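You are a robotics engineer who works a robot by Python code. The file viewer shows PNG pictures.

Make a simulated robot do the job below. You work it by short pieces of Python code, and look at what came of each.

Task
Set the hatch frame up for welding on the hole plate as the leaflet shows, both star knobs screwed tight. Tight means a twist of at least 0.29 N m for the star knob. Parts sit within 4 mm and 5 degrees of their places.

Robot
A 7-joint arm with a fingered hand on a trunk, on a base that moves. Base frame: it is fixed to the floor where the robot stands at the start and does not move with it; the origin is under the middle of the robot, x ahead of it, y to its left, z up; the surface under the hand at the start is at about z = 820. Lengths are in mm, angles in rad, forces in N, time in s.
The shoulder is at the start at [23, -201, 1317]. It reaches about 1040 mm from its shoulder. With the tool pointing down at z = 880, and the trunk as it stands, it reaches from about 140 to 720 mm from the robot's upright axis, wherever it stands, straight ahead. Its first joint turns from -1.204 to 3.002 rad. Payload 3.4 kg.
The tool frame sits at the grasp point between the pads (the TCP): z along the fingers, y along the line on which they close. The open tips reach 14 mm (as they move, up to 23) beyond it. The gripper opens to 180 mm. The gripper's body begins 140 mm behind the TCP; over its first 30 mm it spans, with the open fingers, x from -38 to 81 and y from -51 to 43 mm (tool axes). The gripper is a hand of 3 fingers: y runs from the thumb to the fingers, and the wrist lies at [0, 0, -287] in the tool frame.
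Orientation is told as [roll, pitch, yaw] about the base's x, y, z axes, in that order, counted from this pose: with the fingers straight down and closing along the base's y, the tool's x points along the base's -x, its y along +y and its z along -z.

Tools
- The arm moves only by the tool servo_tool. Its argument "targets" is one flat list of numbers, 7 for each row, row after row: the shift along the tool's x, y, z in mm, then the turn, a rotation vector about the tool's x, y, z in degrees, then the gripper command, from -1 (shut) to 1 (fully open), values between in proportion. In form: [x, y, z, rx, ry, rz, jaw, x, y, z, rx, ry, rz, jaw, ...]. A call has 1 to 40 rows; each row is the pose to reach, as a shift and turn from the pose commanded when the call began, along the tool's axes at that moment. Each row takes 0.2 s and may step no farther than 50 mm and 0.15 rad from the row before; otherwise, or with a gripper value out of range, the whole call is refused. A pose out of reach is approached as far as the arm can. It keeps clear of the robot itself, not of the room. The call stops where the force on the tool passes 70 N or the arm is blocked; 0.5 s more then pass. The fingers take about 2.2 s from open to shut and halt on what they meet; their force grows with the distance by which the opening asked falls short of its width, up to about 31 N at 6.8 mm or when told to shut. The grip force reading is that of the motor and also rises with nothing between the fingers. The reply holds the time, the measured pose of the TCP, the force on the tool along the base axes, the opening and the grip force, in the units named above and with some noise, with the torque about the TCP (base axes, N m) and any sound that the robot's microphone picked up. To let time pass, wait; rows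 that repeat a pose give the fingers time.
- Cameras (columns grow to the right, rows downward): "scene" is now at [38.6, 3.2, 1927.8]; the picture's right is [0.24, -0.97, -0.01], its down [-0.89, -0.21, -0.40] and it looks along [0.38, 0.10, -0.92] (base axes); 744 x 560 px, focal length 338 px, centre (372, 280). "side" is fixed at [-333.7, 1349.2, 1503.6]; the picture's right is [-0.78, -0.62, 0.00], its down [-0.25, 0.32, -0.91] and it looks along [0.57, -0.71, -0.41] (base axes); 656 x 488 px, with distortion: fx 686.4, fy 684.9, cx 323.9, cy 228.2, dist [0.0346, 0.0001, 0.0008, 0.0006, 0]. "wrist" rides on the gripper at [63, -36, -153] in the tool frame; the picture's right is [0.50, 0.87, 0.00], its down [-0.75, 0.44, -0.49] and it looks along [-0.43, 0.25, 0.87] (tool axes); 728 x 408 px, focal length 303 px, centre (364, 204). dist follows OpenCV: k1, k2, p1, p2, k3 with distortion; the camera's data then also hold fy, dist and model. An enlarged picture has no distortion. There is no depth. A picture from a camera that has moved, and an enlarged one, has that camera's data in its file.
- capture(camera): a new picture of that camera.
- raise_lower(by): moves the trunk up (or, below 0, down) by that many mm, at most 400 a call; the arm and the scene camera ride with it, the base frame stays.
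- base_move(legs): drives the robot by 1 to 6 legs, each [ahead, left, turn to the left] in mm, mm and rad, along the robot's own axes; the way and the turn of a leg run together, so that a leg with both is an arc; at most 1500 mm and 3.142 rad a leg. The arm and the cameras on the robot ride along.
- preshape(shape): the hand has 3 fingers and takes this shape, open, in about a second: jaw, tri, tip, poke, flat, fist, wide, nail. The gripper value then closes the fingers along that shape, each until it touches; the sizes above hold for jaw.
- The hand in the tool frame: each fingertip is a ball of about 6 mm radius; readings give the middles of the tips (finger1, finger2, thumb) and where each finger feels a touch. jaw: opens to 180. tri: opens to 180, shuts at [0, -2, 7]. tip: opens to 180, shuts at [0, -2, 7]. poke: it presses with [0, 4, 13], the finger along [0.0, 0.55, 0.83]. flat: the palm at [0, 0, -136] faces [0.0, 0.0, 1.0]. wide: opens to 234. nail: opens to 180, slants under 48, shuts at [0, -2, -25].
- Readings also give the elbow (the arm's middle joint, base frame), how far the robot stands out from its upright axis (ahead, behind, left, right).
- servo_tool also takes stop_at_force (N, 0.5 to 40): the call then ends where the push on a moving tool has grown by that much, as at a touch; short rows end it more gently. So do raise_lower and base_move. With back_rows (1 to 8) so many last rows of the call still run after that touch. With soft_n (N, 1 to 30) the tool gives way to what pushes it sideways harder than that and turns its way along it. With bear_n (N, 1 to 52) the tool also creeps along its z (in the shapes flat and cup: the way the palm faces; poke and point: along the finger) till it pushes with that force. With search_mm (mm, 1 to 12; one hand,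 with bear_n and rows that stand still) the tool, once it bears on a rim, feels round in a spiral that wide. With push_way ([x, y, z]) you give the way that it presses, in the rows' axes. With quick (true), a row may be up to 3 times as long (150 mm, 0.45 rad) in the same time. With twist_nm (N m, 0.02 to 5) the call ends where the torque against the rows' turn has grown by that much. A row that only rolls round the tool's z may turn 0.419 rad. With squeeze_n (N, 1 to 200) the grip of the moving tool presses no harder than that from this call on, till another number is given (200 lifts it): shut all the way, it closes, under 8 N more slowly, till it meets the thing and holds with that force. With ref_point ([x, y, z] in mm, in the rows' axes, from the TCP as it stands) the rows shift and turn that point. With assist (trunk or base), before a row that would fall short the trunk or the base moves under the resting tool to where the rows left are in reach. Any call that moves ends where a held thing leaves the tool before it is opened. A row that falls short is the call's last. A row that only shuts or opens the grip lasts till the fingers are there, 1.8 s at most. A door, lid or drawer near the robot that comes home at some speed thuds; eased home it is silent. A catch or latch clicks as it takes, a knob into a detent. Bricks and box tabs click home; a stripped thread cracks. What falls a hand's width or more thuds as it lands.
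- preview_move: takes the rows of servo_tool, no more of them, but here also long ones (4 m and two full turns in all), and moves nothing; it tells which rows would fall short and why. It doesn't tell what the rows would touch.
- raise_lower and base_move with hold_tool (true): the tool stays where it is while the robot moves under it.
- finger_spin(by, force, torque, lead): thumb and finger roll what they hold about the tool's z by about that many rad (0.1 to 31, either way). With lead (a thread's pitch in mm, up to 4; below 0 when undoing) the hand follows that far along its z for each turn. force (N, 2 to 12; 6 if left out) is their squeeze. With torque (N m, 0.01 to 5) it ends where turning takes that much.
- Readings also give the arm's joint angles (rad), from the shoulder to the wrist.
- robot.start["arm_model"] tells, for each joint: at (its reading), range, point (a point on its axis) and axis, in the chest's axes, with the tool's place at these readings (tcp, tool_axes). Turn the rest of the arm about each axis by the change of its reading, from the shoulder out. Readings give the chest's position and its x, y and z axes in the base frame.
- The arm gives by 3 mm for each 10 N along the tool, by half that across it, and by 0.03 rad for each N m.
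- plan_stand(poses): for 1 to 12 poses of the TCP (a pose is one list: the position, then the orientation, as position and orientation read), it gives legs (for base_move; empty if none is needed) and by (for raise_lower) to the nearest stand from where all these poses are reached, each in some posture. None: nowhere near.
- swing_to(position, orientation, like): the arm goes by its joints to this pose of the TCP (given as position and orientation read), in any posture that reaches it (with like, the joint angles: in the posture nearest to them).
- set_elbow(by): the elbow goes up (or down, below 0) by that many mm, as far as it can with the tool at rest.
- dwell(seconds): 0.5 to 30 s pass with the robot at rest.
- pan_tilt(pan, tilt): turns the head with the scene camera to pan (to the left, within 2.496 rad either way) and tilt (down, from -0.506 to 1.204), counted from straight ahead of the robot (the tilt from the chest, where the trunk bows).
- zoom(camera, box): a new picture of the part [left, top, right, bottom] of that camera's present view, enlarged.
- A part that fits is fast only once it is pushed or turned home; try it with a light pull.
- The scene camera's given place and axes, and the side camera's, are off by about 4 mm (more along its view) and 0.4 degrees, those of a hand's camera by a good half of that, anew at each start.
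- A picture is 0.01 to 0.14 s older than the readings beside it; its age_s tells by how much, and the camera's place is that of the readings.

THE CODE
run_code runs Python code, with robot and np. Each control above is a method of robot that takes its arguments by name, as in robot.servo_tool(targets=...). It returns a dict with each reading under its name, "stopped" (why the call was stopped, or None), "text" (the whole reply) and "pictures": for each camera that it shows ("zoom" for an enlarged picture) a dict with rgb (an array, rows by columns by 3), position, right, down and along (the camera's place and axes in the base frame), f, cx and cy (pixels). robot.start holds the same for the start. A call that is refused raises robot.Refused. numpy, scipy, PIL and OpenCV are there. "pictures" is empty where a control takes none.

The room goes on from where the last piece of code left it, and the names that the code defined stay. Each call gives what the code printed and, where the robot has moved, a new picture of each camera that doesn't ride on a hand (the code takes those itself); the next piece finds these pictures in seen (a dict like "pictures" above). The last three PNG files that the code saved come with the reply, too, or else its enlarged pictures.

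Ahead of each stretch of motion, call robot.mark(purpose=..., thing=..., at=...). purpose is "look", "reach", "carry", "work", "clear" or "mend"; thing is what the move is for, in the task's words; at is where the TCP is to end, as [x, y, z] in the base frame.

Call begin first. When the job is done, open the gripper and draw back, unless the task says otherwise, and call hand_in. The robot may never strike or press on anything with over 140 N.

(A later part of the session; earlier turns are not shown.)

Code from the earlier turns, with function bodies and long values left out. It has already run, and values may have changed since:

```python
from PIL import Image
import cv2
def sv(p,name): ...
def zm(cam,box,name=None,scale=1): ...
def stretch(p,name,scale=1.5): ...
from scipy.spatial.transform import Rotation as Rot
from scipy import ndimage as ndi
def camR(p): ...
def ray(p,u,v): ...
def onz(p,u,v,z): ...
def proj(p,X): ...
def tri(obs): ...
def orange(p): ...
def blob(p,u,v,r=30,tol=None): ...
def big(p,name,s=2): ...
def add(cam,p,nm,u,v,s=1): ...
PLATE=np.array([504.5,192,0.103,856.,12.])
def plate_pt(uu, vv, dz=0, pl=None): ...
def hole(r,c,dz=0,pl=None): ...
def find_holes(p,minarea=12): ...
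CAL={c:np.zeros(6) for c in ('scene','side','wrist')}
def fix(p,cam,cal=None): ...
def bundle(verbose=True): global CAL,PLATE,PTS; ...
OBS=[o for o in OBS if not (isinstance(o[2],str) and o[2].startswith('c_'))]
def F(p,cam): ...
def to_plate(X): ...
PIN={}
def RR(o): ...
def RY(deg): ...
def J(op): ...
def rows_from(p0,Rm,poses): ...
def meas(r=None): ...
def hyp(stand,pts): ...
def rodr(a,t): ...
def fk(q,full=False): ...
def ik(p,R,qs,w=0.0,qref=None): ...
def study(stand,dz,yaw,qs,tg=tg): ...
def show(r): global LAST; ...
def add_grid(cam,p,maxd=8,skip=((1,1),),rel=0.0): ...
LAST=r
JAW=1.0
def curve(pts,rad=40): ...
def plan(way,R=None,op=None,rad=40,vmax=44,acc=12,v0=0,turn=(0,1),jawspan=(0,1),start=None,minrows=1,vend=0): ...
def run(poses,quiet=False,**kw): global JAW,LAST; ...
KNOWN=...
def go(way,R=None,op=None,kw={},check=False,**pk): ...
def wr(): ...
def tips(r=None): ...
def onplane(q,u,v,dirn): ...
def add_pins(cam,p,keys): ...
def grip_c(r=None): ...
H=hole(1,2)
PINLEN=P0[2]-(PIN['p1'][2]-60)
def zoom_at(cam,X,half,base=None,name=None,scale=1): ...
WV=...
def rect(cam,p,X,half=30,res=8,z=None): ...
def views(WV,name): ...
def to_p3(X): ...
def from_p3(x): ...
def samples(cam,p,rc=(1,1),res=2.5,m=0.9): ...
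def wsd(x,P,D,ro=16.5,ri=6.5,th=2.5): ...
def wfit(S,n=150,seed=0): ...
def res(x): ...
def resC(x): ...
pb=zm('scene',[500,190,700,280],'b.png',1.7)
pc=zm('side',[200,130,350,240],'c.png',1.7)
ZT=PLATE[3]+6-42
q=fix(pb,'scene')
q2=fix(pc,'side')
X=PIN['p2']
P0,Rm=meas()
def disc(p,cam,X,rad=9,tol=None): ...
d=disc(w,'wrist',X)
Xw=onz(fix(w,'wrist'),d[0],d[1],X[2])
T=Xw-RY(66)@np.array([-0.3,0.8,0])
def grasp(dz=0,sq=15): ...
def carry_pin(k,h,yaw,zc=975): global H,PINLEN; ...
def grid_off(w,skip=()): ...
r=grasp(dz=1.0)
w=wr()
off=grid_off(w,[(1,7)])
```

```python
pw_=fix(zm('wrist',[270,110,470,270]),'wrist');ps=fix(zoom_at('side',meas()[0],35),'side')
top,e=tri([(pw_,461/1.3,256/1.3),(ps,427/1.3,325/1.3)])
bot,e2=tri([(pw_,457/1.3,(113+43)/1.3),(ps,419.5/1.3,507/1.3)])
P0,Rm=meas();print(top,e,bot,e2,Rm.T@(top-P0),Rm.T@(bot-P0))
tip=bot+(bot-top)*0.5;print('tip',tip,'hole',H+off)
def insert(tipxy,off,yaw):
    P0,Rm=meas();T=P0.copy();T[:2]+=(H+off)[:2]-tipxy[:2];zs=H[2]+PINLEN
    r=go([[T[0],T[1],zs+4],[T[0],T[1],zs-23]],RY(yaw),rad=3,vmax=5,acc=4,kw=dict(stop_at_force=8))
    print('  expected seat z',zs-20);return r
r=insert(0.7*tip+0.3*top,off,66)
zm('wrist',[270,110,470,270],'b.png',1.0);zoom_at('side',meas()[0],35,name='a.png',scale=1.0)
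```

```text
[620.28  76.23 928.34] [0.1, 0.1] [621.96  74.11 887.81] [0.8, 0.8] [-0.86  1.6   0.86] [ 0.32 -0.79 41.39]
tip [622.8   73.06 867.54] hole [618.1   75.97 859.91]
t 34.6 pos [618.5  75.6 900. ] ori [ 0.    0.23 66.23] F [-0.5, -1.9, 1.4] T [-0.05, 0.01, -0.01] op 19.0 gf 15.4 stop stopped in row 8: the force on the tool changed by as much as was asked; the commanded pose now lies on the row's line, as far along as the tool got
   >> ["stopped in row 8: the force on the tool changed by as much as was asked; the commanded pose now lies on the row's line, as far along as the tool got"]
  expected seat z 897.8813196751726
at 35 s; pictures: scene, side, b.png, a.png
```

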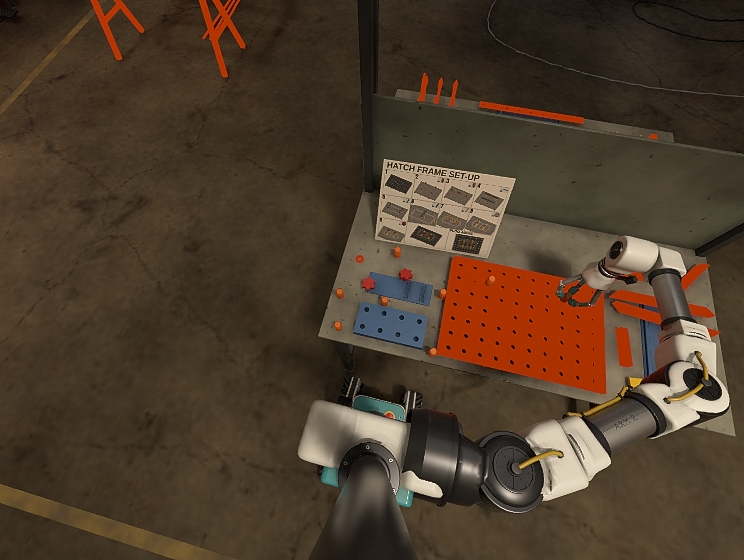

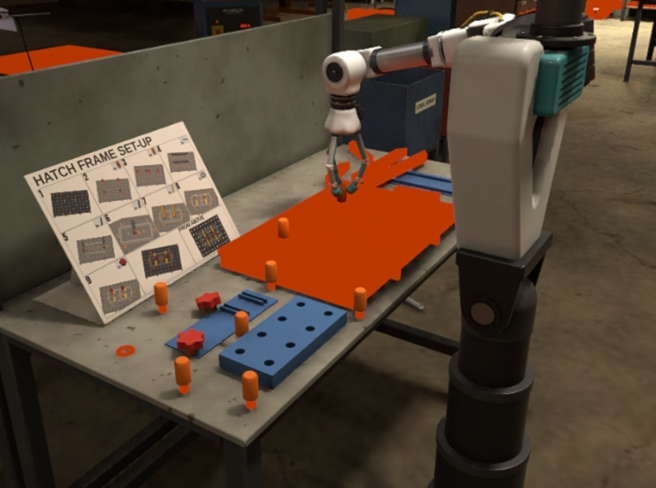

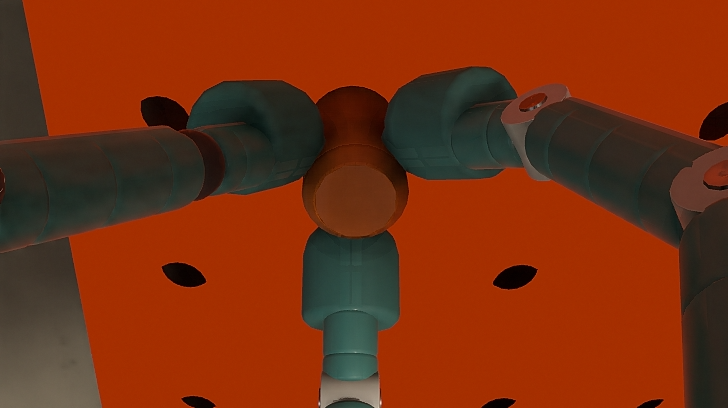

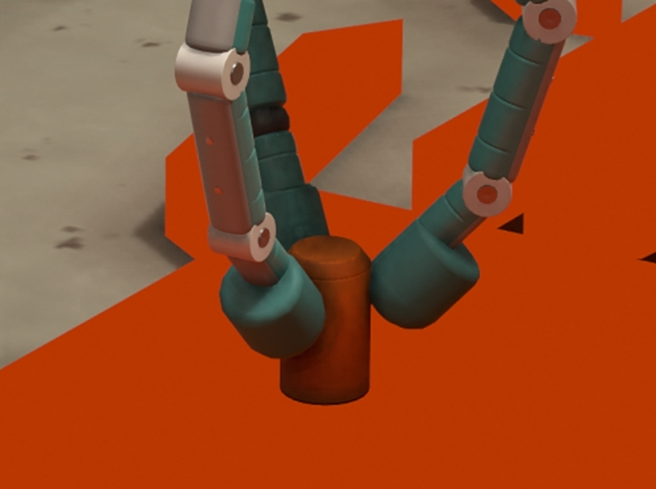

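```python
RC=RR(np.radians([0.08,0.05,66.1]))
def cur(): return meas()[0],RC
_plan=plan
def plan(way,R=None,op=None,**k):
    k.setdefault('start',cur());return _plan(way,R,op,**k)
def run(poses,quiet=False,**kw):
    global JAW,LAST,RC
    p0,Rm=cur()
    r=robot.servo_tool(targets=rows_from(p0,Rm,poses),**kw);JAW=poses[-1][2];LAST=r
    Rn=poses[-1][1];Rme=meas()[1];dv=Rot.from_matrix(Rn.T@Rme).as_rotvec()
    if np.linalg.norm(dv)>0.02: RC=Rme
    else: RC=Rn@Rot.from_rotvec(dv*0.1).as_matrix()
    if not quiet: show(r)
    extra=[l for l in r['text'].split('\n') if l.split(':')[0] not in KNOWN and not l.startswith('stopped')]
    if extra: print('   >>',extra)
    return r
def go(way,R=None,op=None,kw={},check=False,tail=[],**pk):
    poses=plan(way,R,op,**pk)
    for t in tail: poses.append((poses[-1][0],poses[-1][1],t))
    assert len(poses)<=40,len(poses)
    if check:
        p0,Rm=cur();t=robot.preview_move(targets=rows_from(p0,Rm,poses))['text']
        if 'would fall short' in t: raise Exception(t)
    return run(poses,**kw)
def grasp(dz=0,sq=15):
    P0,Rm=cur();r=run([(P0+[0,0,dz],Rm,-1.0)],squeeze_n=sq);print('  touch',r.get('touch'),'gc',grip_c());return r
def release(op,thing):
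    P0,Rm=cur();robot.mark(purpose='clear',thing=thing,at=[float(P0[0]),float(P0[1]),float(P0[2]+40)])
    return run([(P0,Rm,J(op))])
def reach_pin(k,yaw,zc=955,op=36,zg=873):
    X=PIN[k];robot.mark(purpose='reach',thing='stop pin',at=[float(X[0]),float(X[1]),float(zg)])
    P0,Rm=cur()
    go([[P0[0],P0[1],zc],[X[0],X[1],zc],[X[0],X[1],903]],RY(yaw),op=op,rad=[22,32],turn=(0.12,0.85),jawspan=(0.3,0.9),check=True)
    w=wr();d=disc(w,'wrist',X);Xw=onz(fix(w,'wrist'),d[0],d[1],X[2]) if d else X
    print('  disc',np.round(d,2) if d else None,Xw-X);return w,Xw,d
release(40,'stop pin')
w,Xw,d=reach_pin('p3',66,zg=875.5)
off=grid_off(w);print(off);big(w,'a.png');WV.append(('wrist',w))
```

```text
t 35.8 pos [616.9  77.7 896.9] ori [ 0.    0.11 66.23] F [-0.1, 0.1, -0.1] T [0.03, 0.0, 0.02] op 39.4 gf 0.0 stop None
t 39.3 pos [501.4 462.6 906.5] ori [ 0.06 -0.06 65.83] F [-1.0, 0.0, 0.4] T [-0.03, 0.0, -0.03] op 36.2 gf 0.1 stop None
  disc [364.14 160.99   0.77] [ 0.55 -2.11  0.  ]
wrist holes 7 of 8 [-0.44 -0.06] [0.43 0.11]
[-0.36 -0.1   0.  ]
at 39 s; pictures: scene, side, a.png
```

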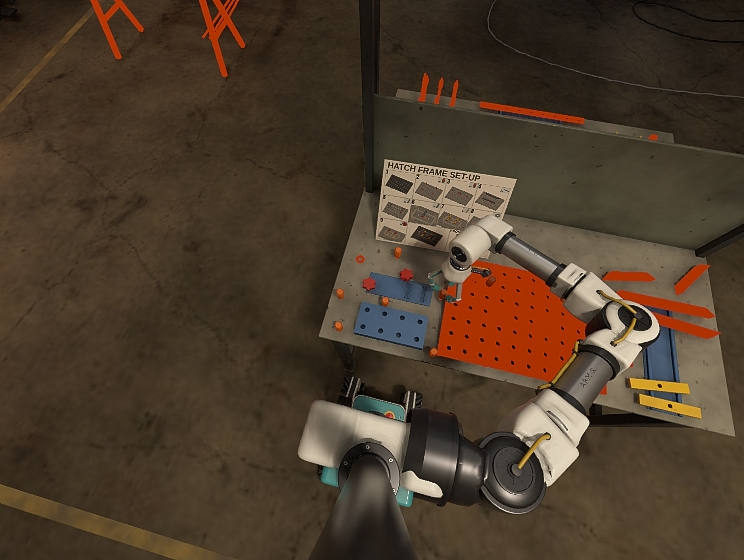

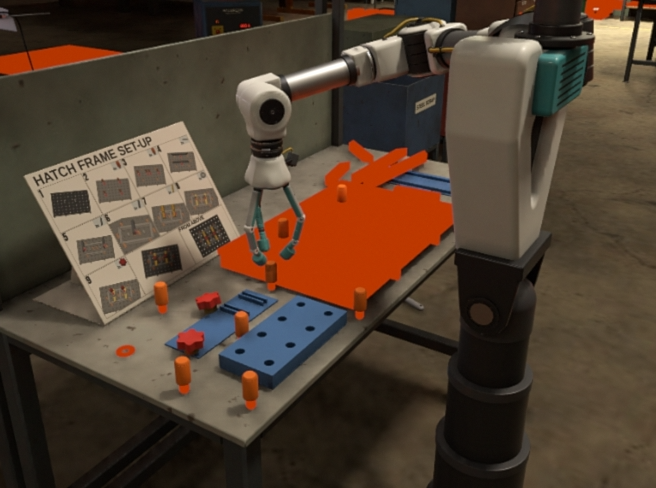

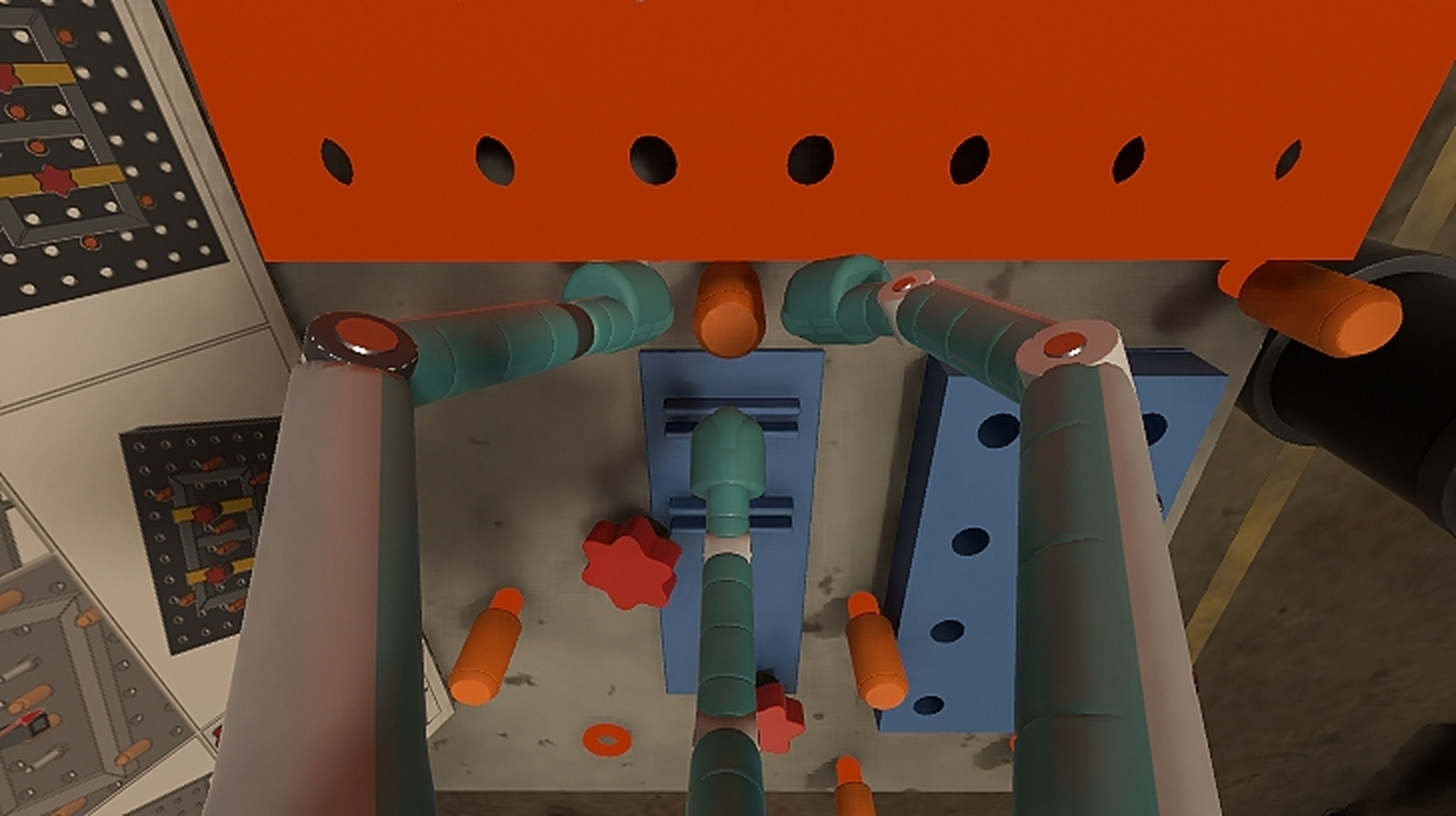

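```python
def pick_pin(k,yaw,off,zg=873):
    T=PIN[k]+off-RY(yaw)@np.array([-0.7,1.6,0])
    r=go([[T[0],T[1],zg+12],[T[0],T[1],zg]],RY(yaw),rad=3,vmax=15,acc=6,tail=[-1.0],kw=dict(squeeze_n=15))
    print('  touch',r.get('touch'),'gc',grip_c(),'pin in tool',meas()[1].T@(PIN[k]+off-meas()[0]))
    assert 17<r['opening']<25
def look_pin():
    global pw_,ps
    pw_=fix(zm('wrist',[310,120,420,230],'b.png',1.3),'wrist');ps=fix(zoom_at('side',meas()[0]-[0,0,20],25),'side')
    P0,Rm=meas();gc=grip_c();ims=[]
    for q in (pw_,ps):
        im=q['rgb'].copy();th=np.linspace(0,2*np.pi,28)
        for zz,rr in ((PINLEN-60,9),(PINLEN-20,12),(PINLEN-3,8)):
            for c in proj(q,P0+np.c_[gc[0]+rr*np.cos(th),gc[1]+rr*np.sin(th),zz+0*th]@Rm.T): cv2.circle(im,(int(c[0]),int(c[1])),1,(255,255,255),-1)
        ims.append(im)
    out=np.zeros((489,728+656,3),np.uint8);out[:408,:728]=ims[0];out[:ims[1].shape[0],728:728+ims[1].shape[1]]=ims[1]
    Image.fromarray(out).save('b.png')
pick_pin('p3',66,off,zg=876)
carry_pin('p3',(5,7),66,zc=985)
w=wr();off=grid_off(w,[(5,7)]);print(off);look_pin()
```

```text
t 42.1 pos [501.6 462.  875.9] ori [ 0.06 -0.06 65.83] F [0.2, -0.4, -0.7] T [-0.02, -0.01, 0.0] op 21.3 gf 14.7 stop None
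  touch [[11.0, 7.4, 7.3], [-11.9, 8.6, 7.8], [-0.1, -9.3, 5.7]] gc [0.21 2.73] pin in tool [-1.76  1.11 -1.57]
t 46.0 pos [422.5  56.2 925.1] ori [ 0.    0.23 65.78] F [0.1, 0.1, -2.2] T [-0.02, -0.01, 0.01] op 20.1 gf 15.1 stop None
  gc [0.22 2.16] len 58.427499888924785
wrist holes 18 of 20 [-1.33 -0.95] [0.2  0.15]
[-1.36 -1.01  0.  ]
at 46 s; pictures: scene, side, b.png
```

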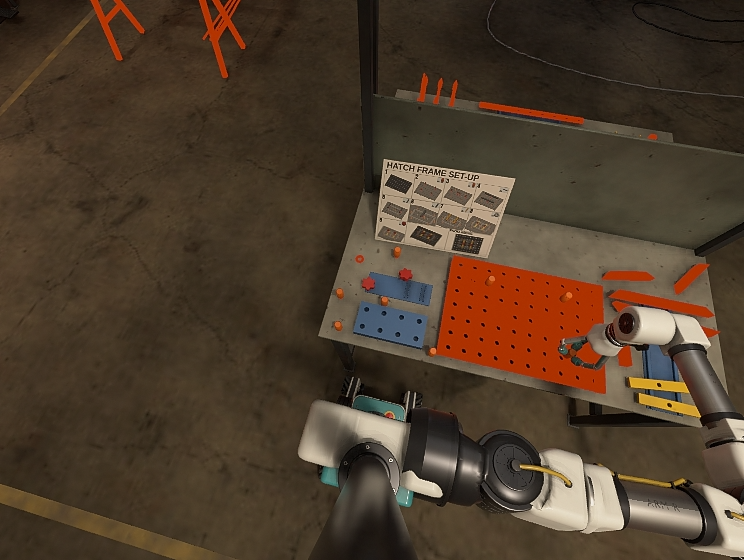

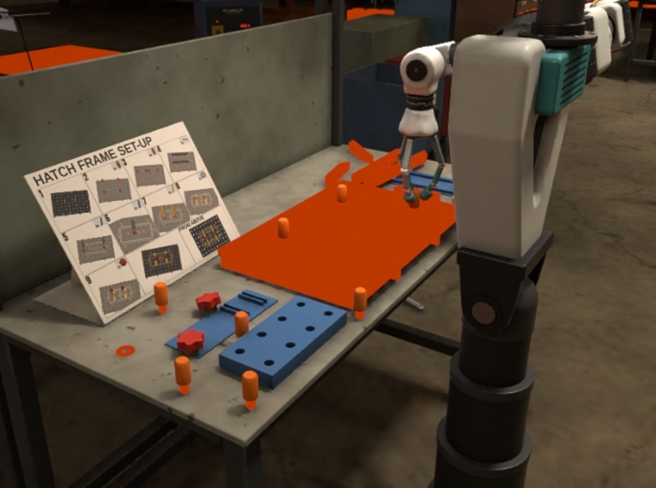

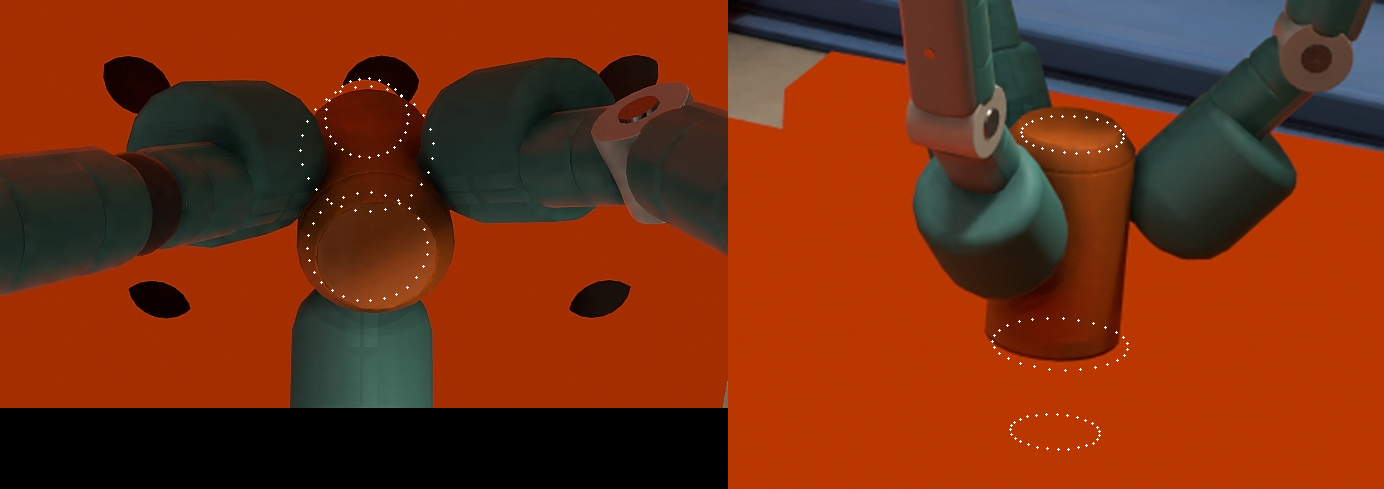

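```python
print(LAST['joint angles'],LAST['elbow'])
def tip_now(d=(0,0)):
    P0,Rm=meas();return P0+Rm@np.r_[grip_c(),PINLEN]+np.r_[d,0]
r=insert(tip_now((0.5,0.7)),off,66);print(LAST['joint angles'])
look_pin()
```

```text
[1.337, 1.599, -1.614, 1.703, -1.613, 1.288, 0.637] [93.9, -40.1, 1319.4]
t 47.9 pos [419.7  54.1 895.7] ori [-0.11  0.11 65.78] F [0.6, 0.2, 1.1] T [0.04, -0.01, 0.02] op 20.2 gf 14.5 stop None
  expected seat z 898.339443580647
[1.292, 1.583, -1.644, 1.681, -1.618, 1.213, 0.63]
at 48 s; pictures: scene, side, b.png
```

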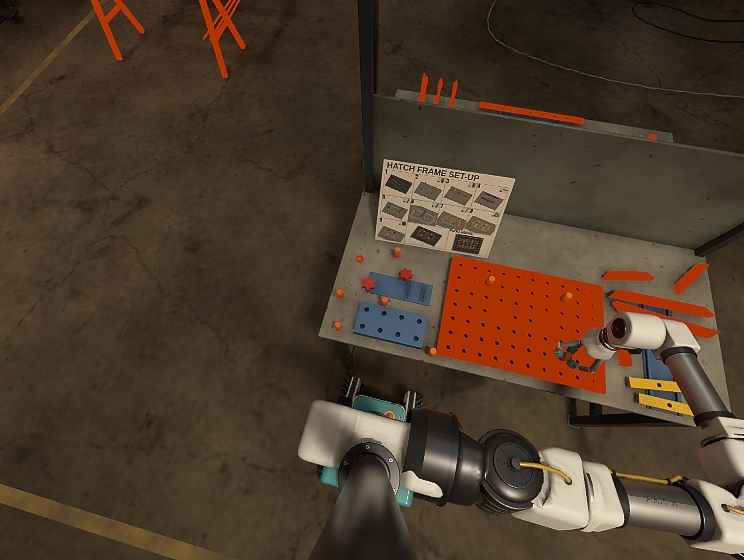

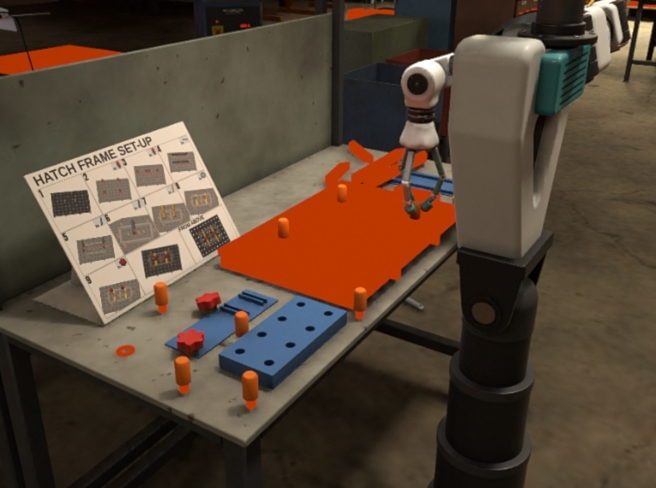

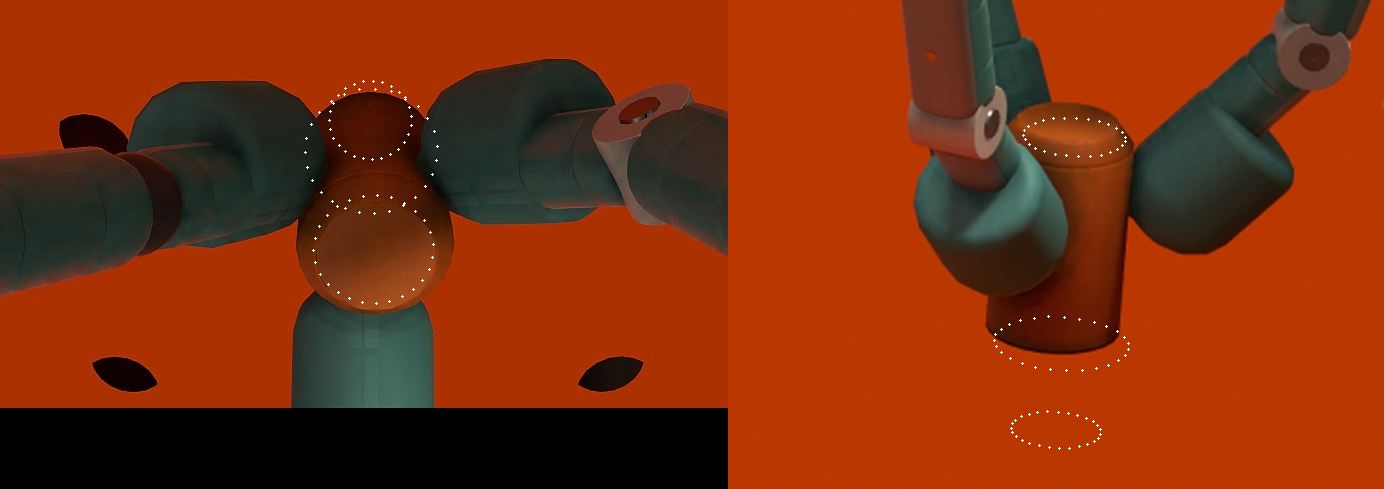

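```python
release(40,'stop pin')
w,Xw,d=reach_pin('p7',66,zg=875.5)
off=grid_off(w);print(off,LAST['joint angles']);big(w,'a.png')
```

```text
t 49.4 pos [419.8  54.2 894.9] ori [ 0.    0.23 65.78] F [0.5, 0.2, -0.1] T [0.02, 0.0, 0.0] op 40.4 gf 0.1 stop None
t 52.8 pos [297.2 442.1 903.8] ori [ 0.17  0.   65.72] F [0.5, 1.2, 0.0] T [0.01, 0.02, 0.01] op 37.4 gf 0.0 stop None
  disc [361.03 162.74   0.87] [ 0.21 -1.47  0.  ]
wrist holes 4 of 4 [-0.74 -0.62] [0.19 0.04]
[-0.84 -0.63  0.  ] [1.267, 0.881, -1.639, 2.29, -1.927, 1.473, 1.957]
at 53 s; pictures: scene, side, a.png
```

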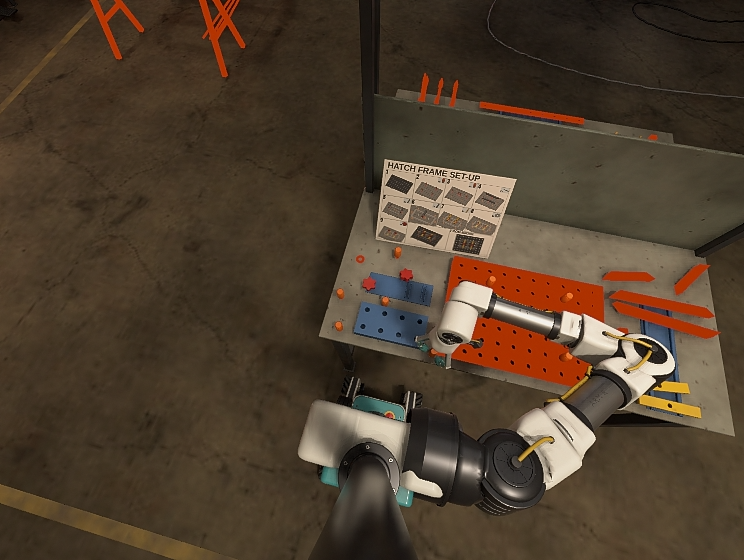

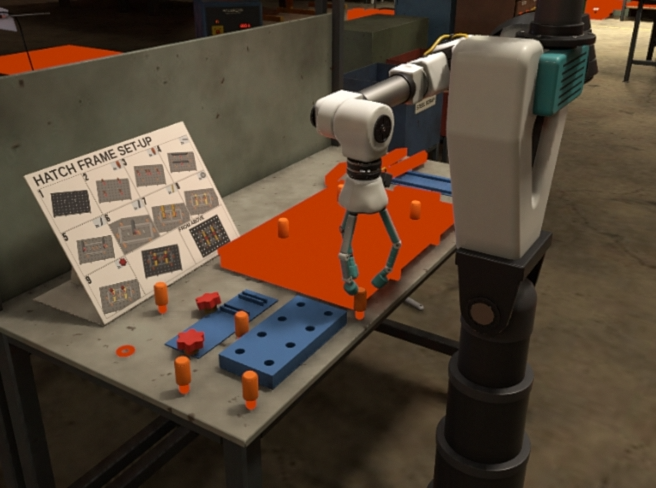

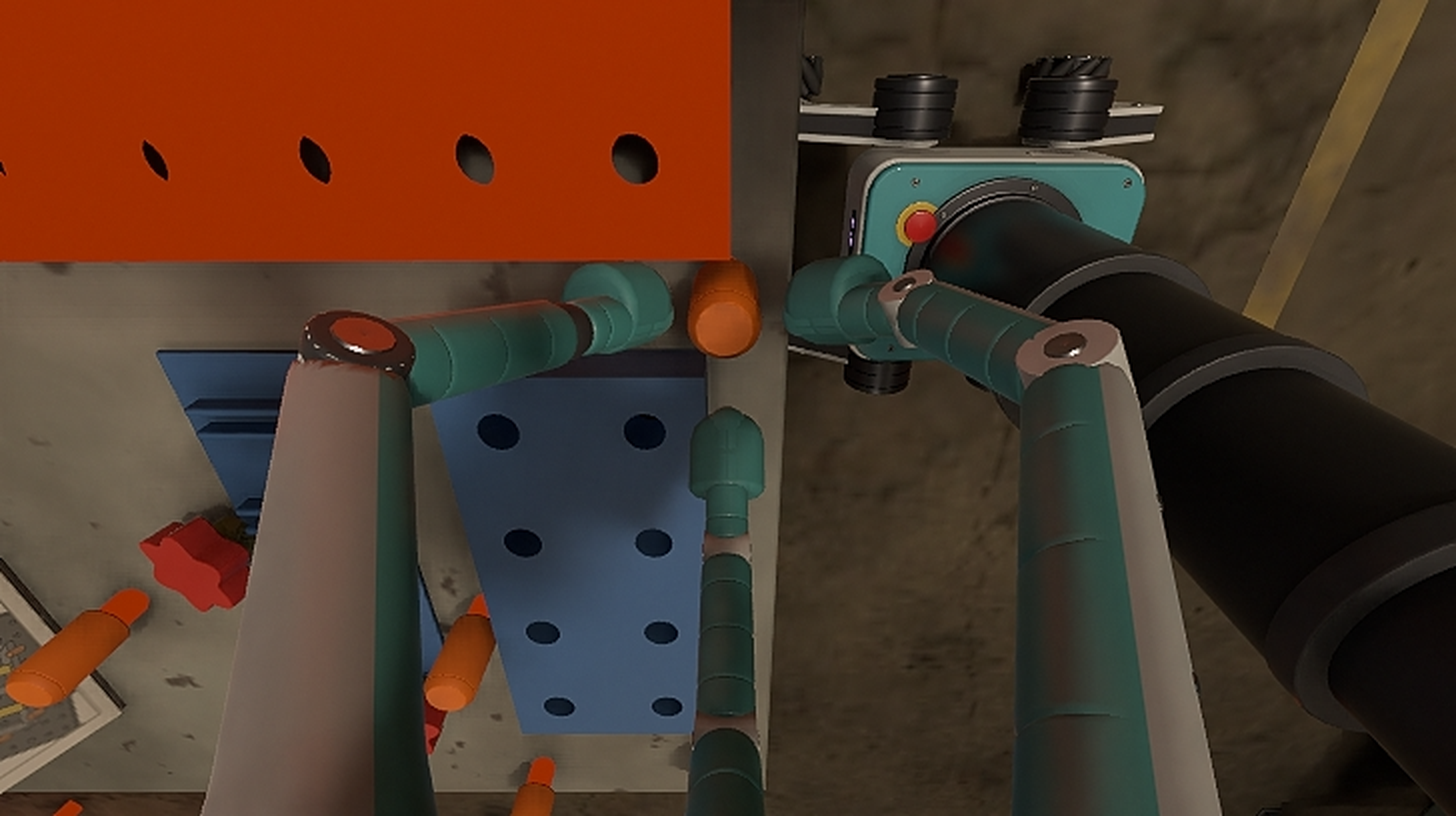

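```python
pick_pin('p7',66,off,zg=875.8)
carry_pin('p7',(5,2),66,zc=955)
w=wr();off=grid_off(w,[(5,2)]);print(off);look_pin()
```

```text
t 55.7 pos [300.2 439.7 876.2] ori [ 0.17  0.   65.72] F [0.6, -0.2, 0.1] T [0.0, 0.01, 0.01] op 20.0 gf 15.5 stop None
  touch [[11.3, 6.8, 6.7], [-10.8, 6.1, 6.9], [0.2, -8.6, 5.4]] gc [-0.65  2.2 ] pin in tool [-0.89  2.59 -1.27]
t 58.3 pos [394.6 302.9 925.7] ori [ 0.   -0.17 65.89] F [0.0, 0.0, -2.0] T [-0.02, 0.0, 0.01] op 20.4 gf 14.9 stop None
  gc [-0.44  2.3 ] len 58.71880794896572
wrist holes 10 of 13 [-0.84 -1.14] [0.28 0.15]
[-0.73 -1.19  0.  ]
at 58 s; pictures: scene, side, b.png
```

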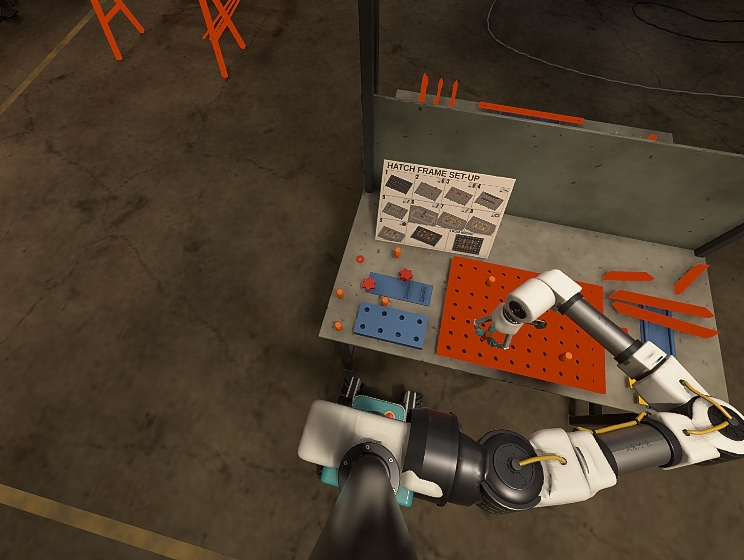

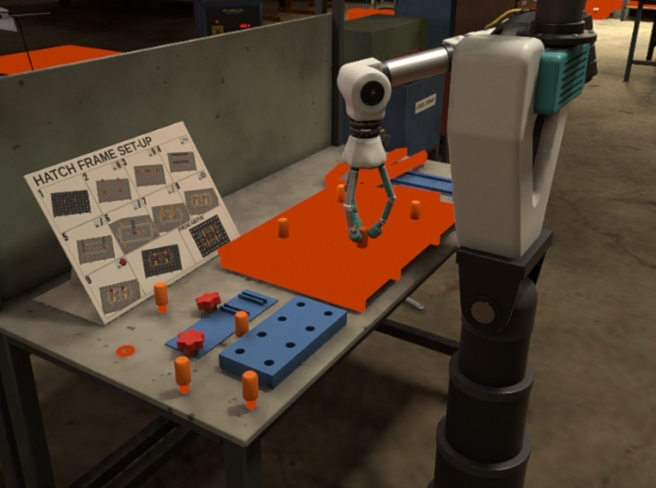

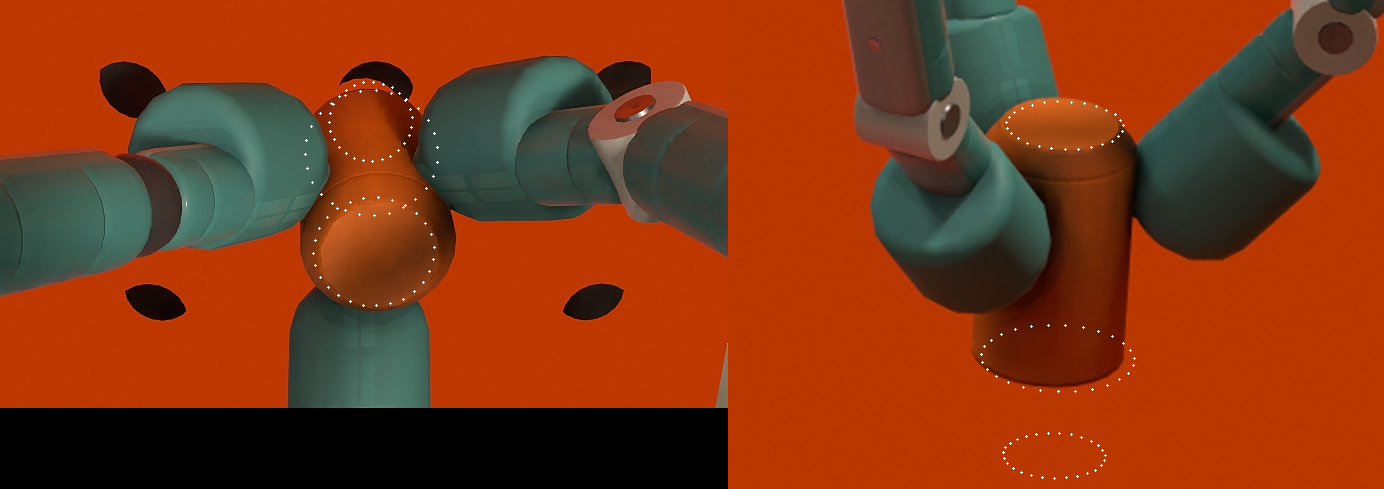

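```python
r=insert(tip_now((2.0,0.5)),off,66)
assert r['position'][2]<H[2]+PINLEN-17
release(40,'stop pin')
w,Xw,d=reach_pin('p4',36,zg=870)
big(w,'a.png')
```

```text
t 60.3 pos [392.8 302.2 897.5] ori [-0.11 -0.29 65.89] F [2.3, 0.7, 3.0] T [0.04, 0.01, 0.0] op 20.5 gf 15.4 stop None
  expected seat z 898.6307516406879
t 62.5 pos [391.9 302.1 897.7] ori [ 0.   -0.17 65.89] F [0.2, -0.1, -0.6] T [0.0, 0.03, 0.02] op 40.3 gf 0.0 stop None
t 65.9 pos [408.1 640.7 902.5] ori [-0.17 -0.17 36.33] F [0.0, -0.4, 0.2] T [0.04, 0.01, 0.0] op 36.6 gf 0.1 stop None
  disc [362.95 165.11   0.94] [-1.65 -0.76  0.  ]
at 66 s; pictures: scene, side, a.png
```

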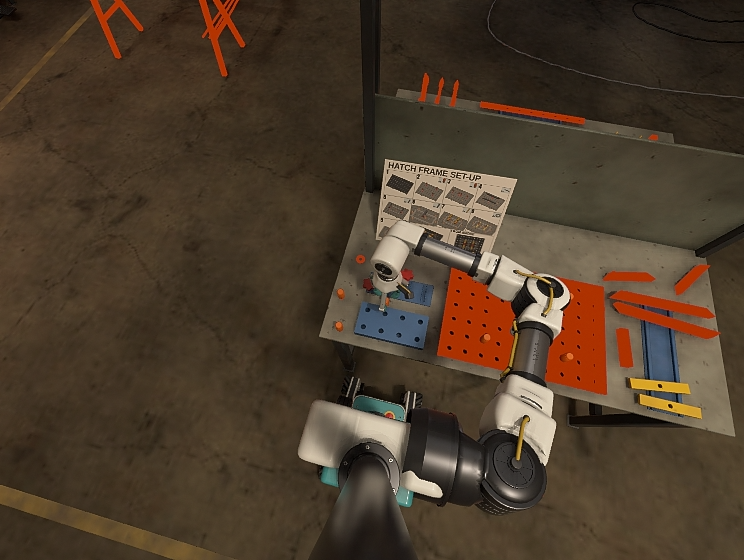

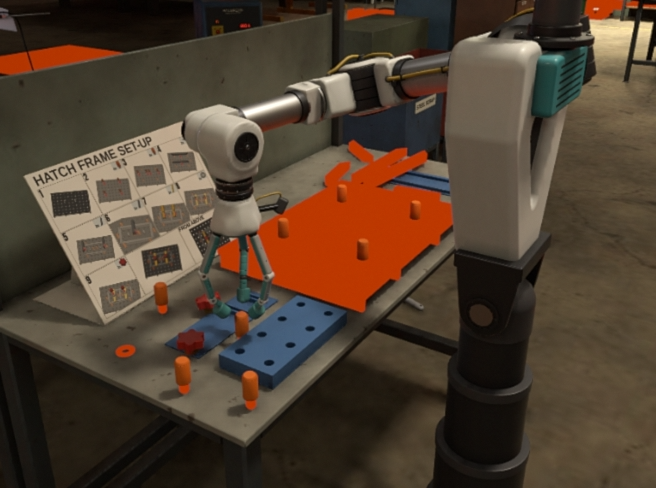

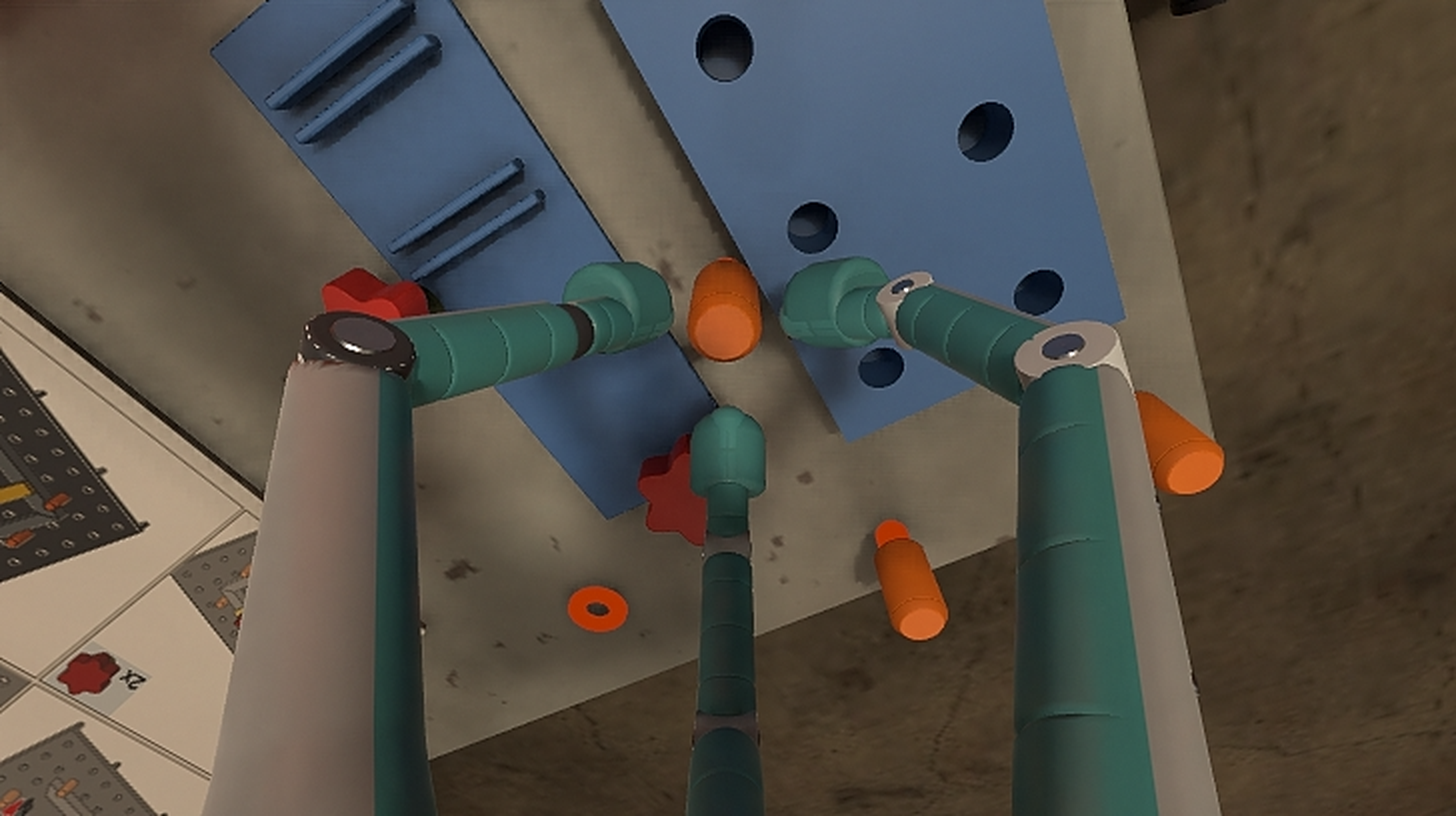

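```python
pick_pin('p4',36,(Xw-PIN['p4'])*0.7,zg=871)
carry_pin('p4',(3,8),36,zc=1000)
w=wr();off=grid_off(w,[(3,8)]);print(off);look_pin();big(w,'a.png')
```

```text
t 68.7 pos [408.7 637.6 870.1] ori [-0.17 -0.17 36.33] F [0.2, -0.4, -0.1] T [-0.03, 0.05, -0.01] op 21.4 gf 14.9 stop None
  touch [[10.8, 6.4, 7.0], [-10.8, 6.7, 6.9], [-0.2, -10.2, 5.6]] gc [0.09 1.48] pin in tool [-0.9   1.47 -7.56]
t 74.0 pos [526.6  13.9 919.6] ori [ 0.11  0.29 36.38] F [-0.8, -0.5, -2.0] T [0.02, 0.0, 0.01] op 21.0 gf 15.0 stop None
  gc [-0.96  0.82] len 52.44458590152044
wrist holes 14 of 20 [-0.86  0.61] [0.25 0.19]
[-0.9   0.64  0.  ]
at 74 s; pictures: scene, side, b.png, a.png
```

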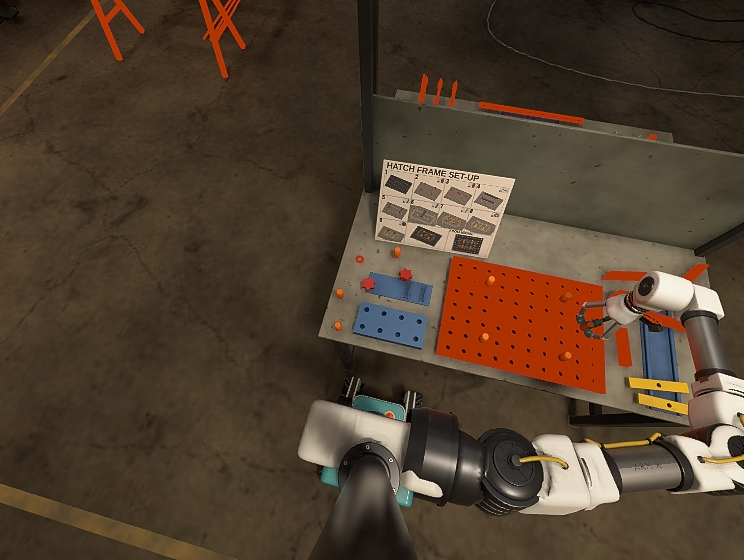

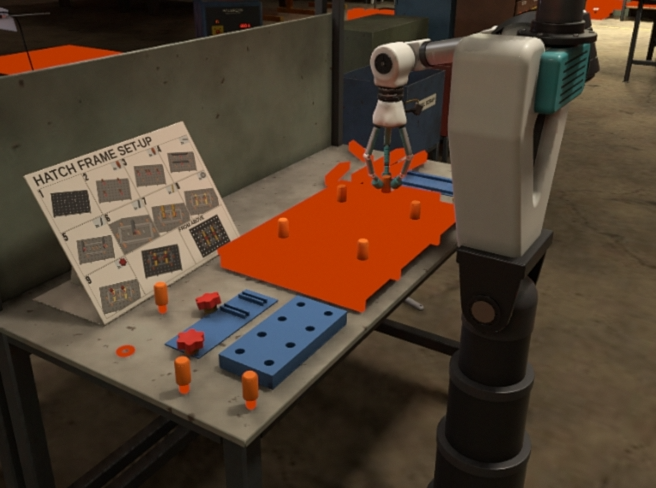

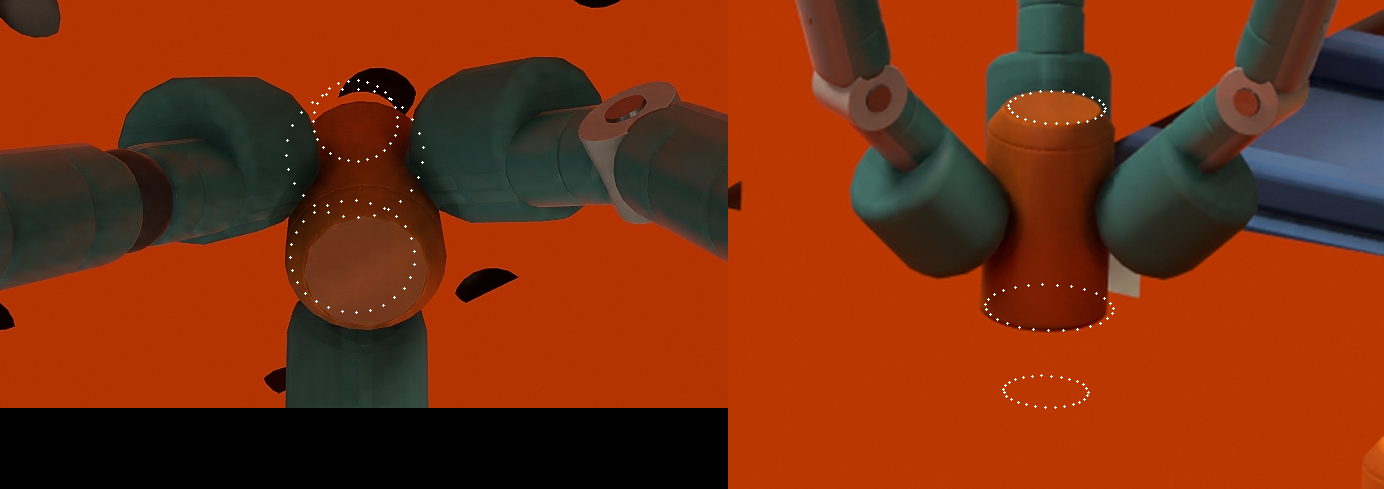

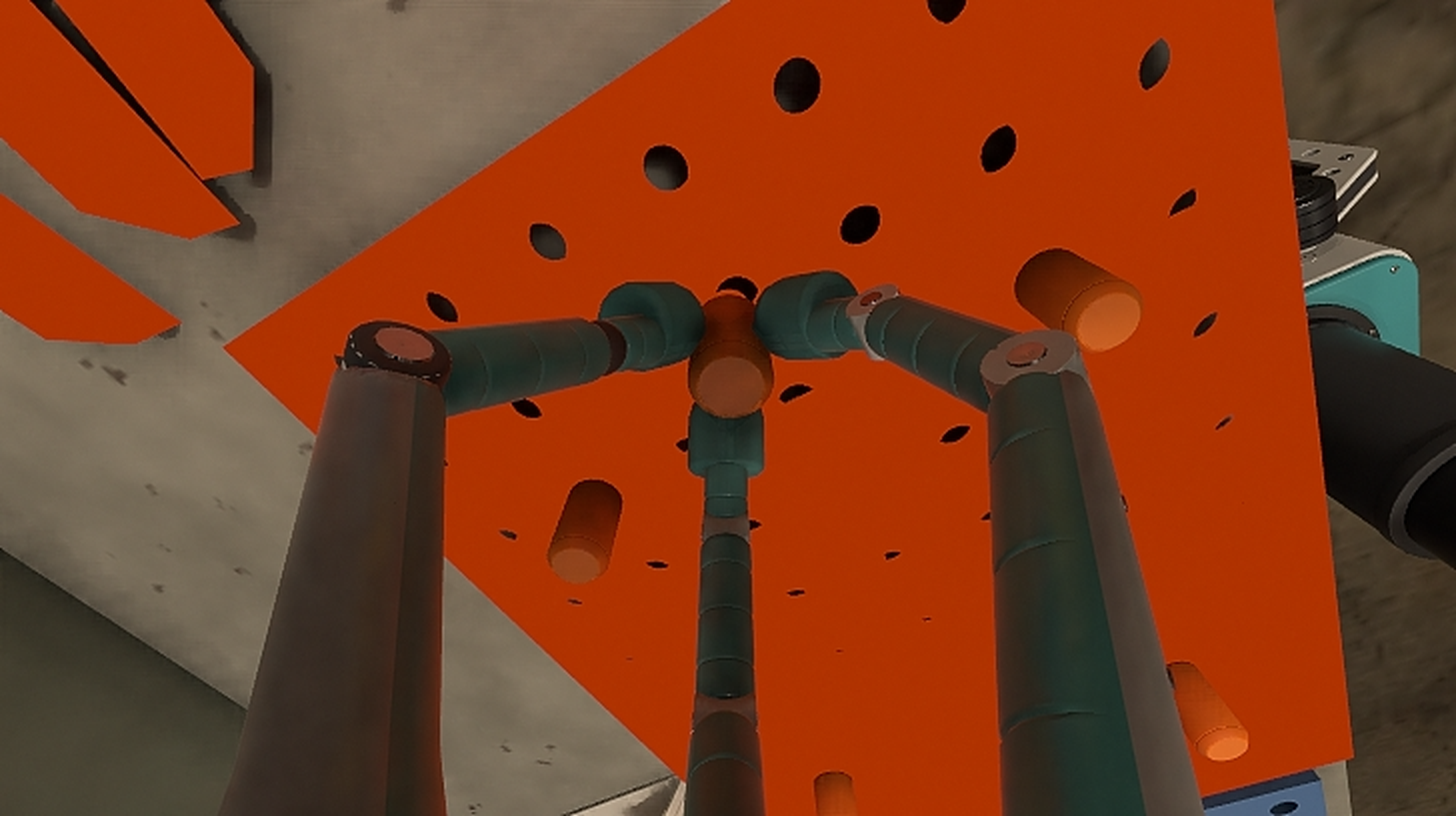

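```python
r=insert(tip_now((-0.8,1.6)),off,36)
assert r['position'][2]<H[2]+PINLEN-17
release(40,'stop pin')
w,Xw,d=reach_pin('p0',36,zc=965,zg=871)
big(w,'a.png')
```

```text
t 75.9 pos [523.   14.8 891.8] ori [ 0.    0.17 36.38] F [0.4, -0.7, 2.4] T [-0.01, -0.06, 0.01] op 20.3 gf 14.4 stop None
  expected seat z 892.3565295932426
t 77.3 pos [523.2  15.9 890. ] ori [ 0.    0.29 36.38] F [-0.1, -0.2, 0.3] T [-0.02, 0.02, 0.02] op 39.1 gf 0.0 stop None
t 81.9 pos [602.3 656.  904.5] ori [ 0.   -0.11 35.81] F [0.8, 0.3, 0.5] T [-0.01, -0.02, 0.01] op 36.7 gf 0.0 stop None
  disc [364.67 165.89   0.98] [ 0.52 -0.28  0.  ]
at 82 s; pictures: scene, side, a.png
```

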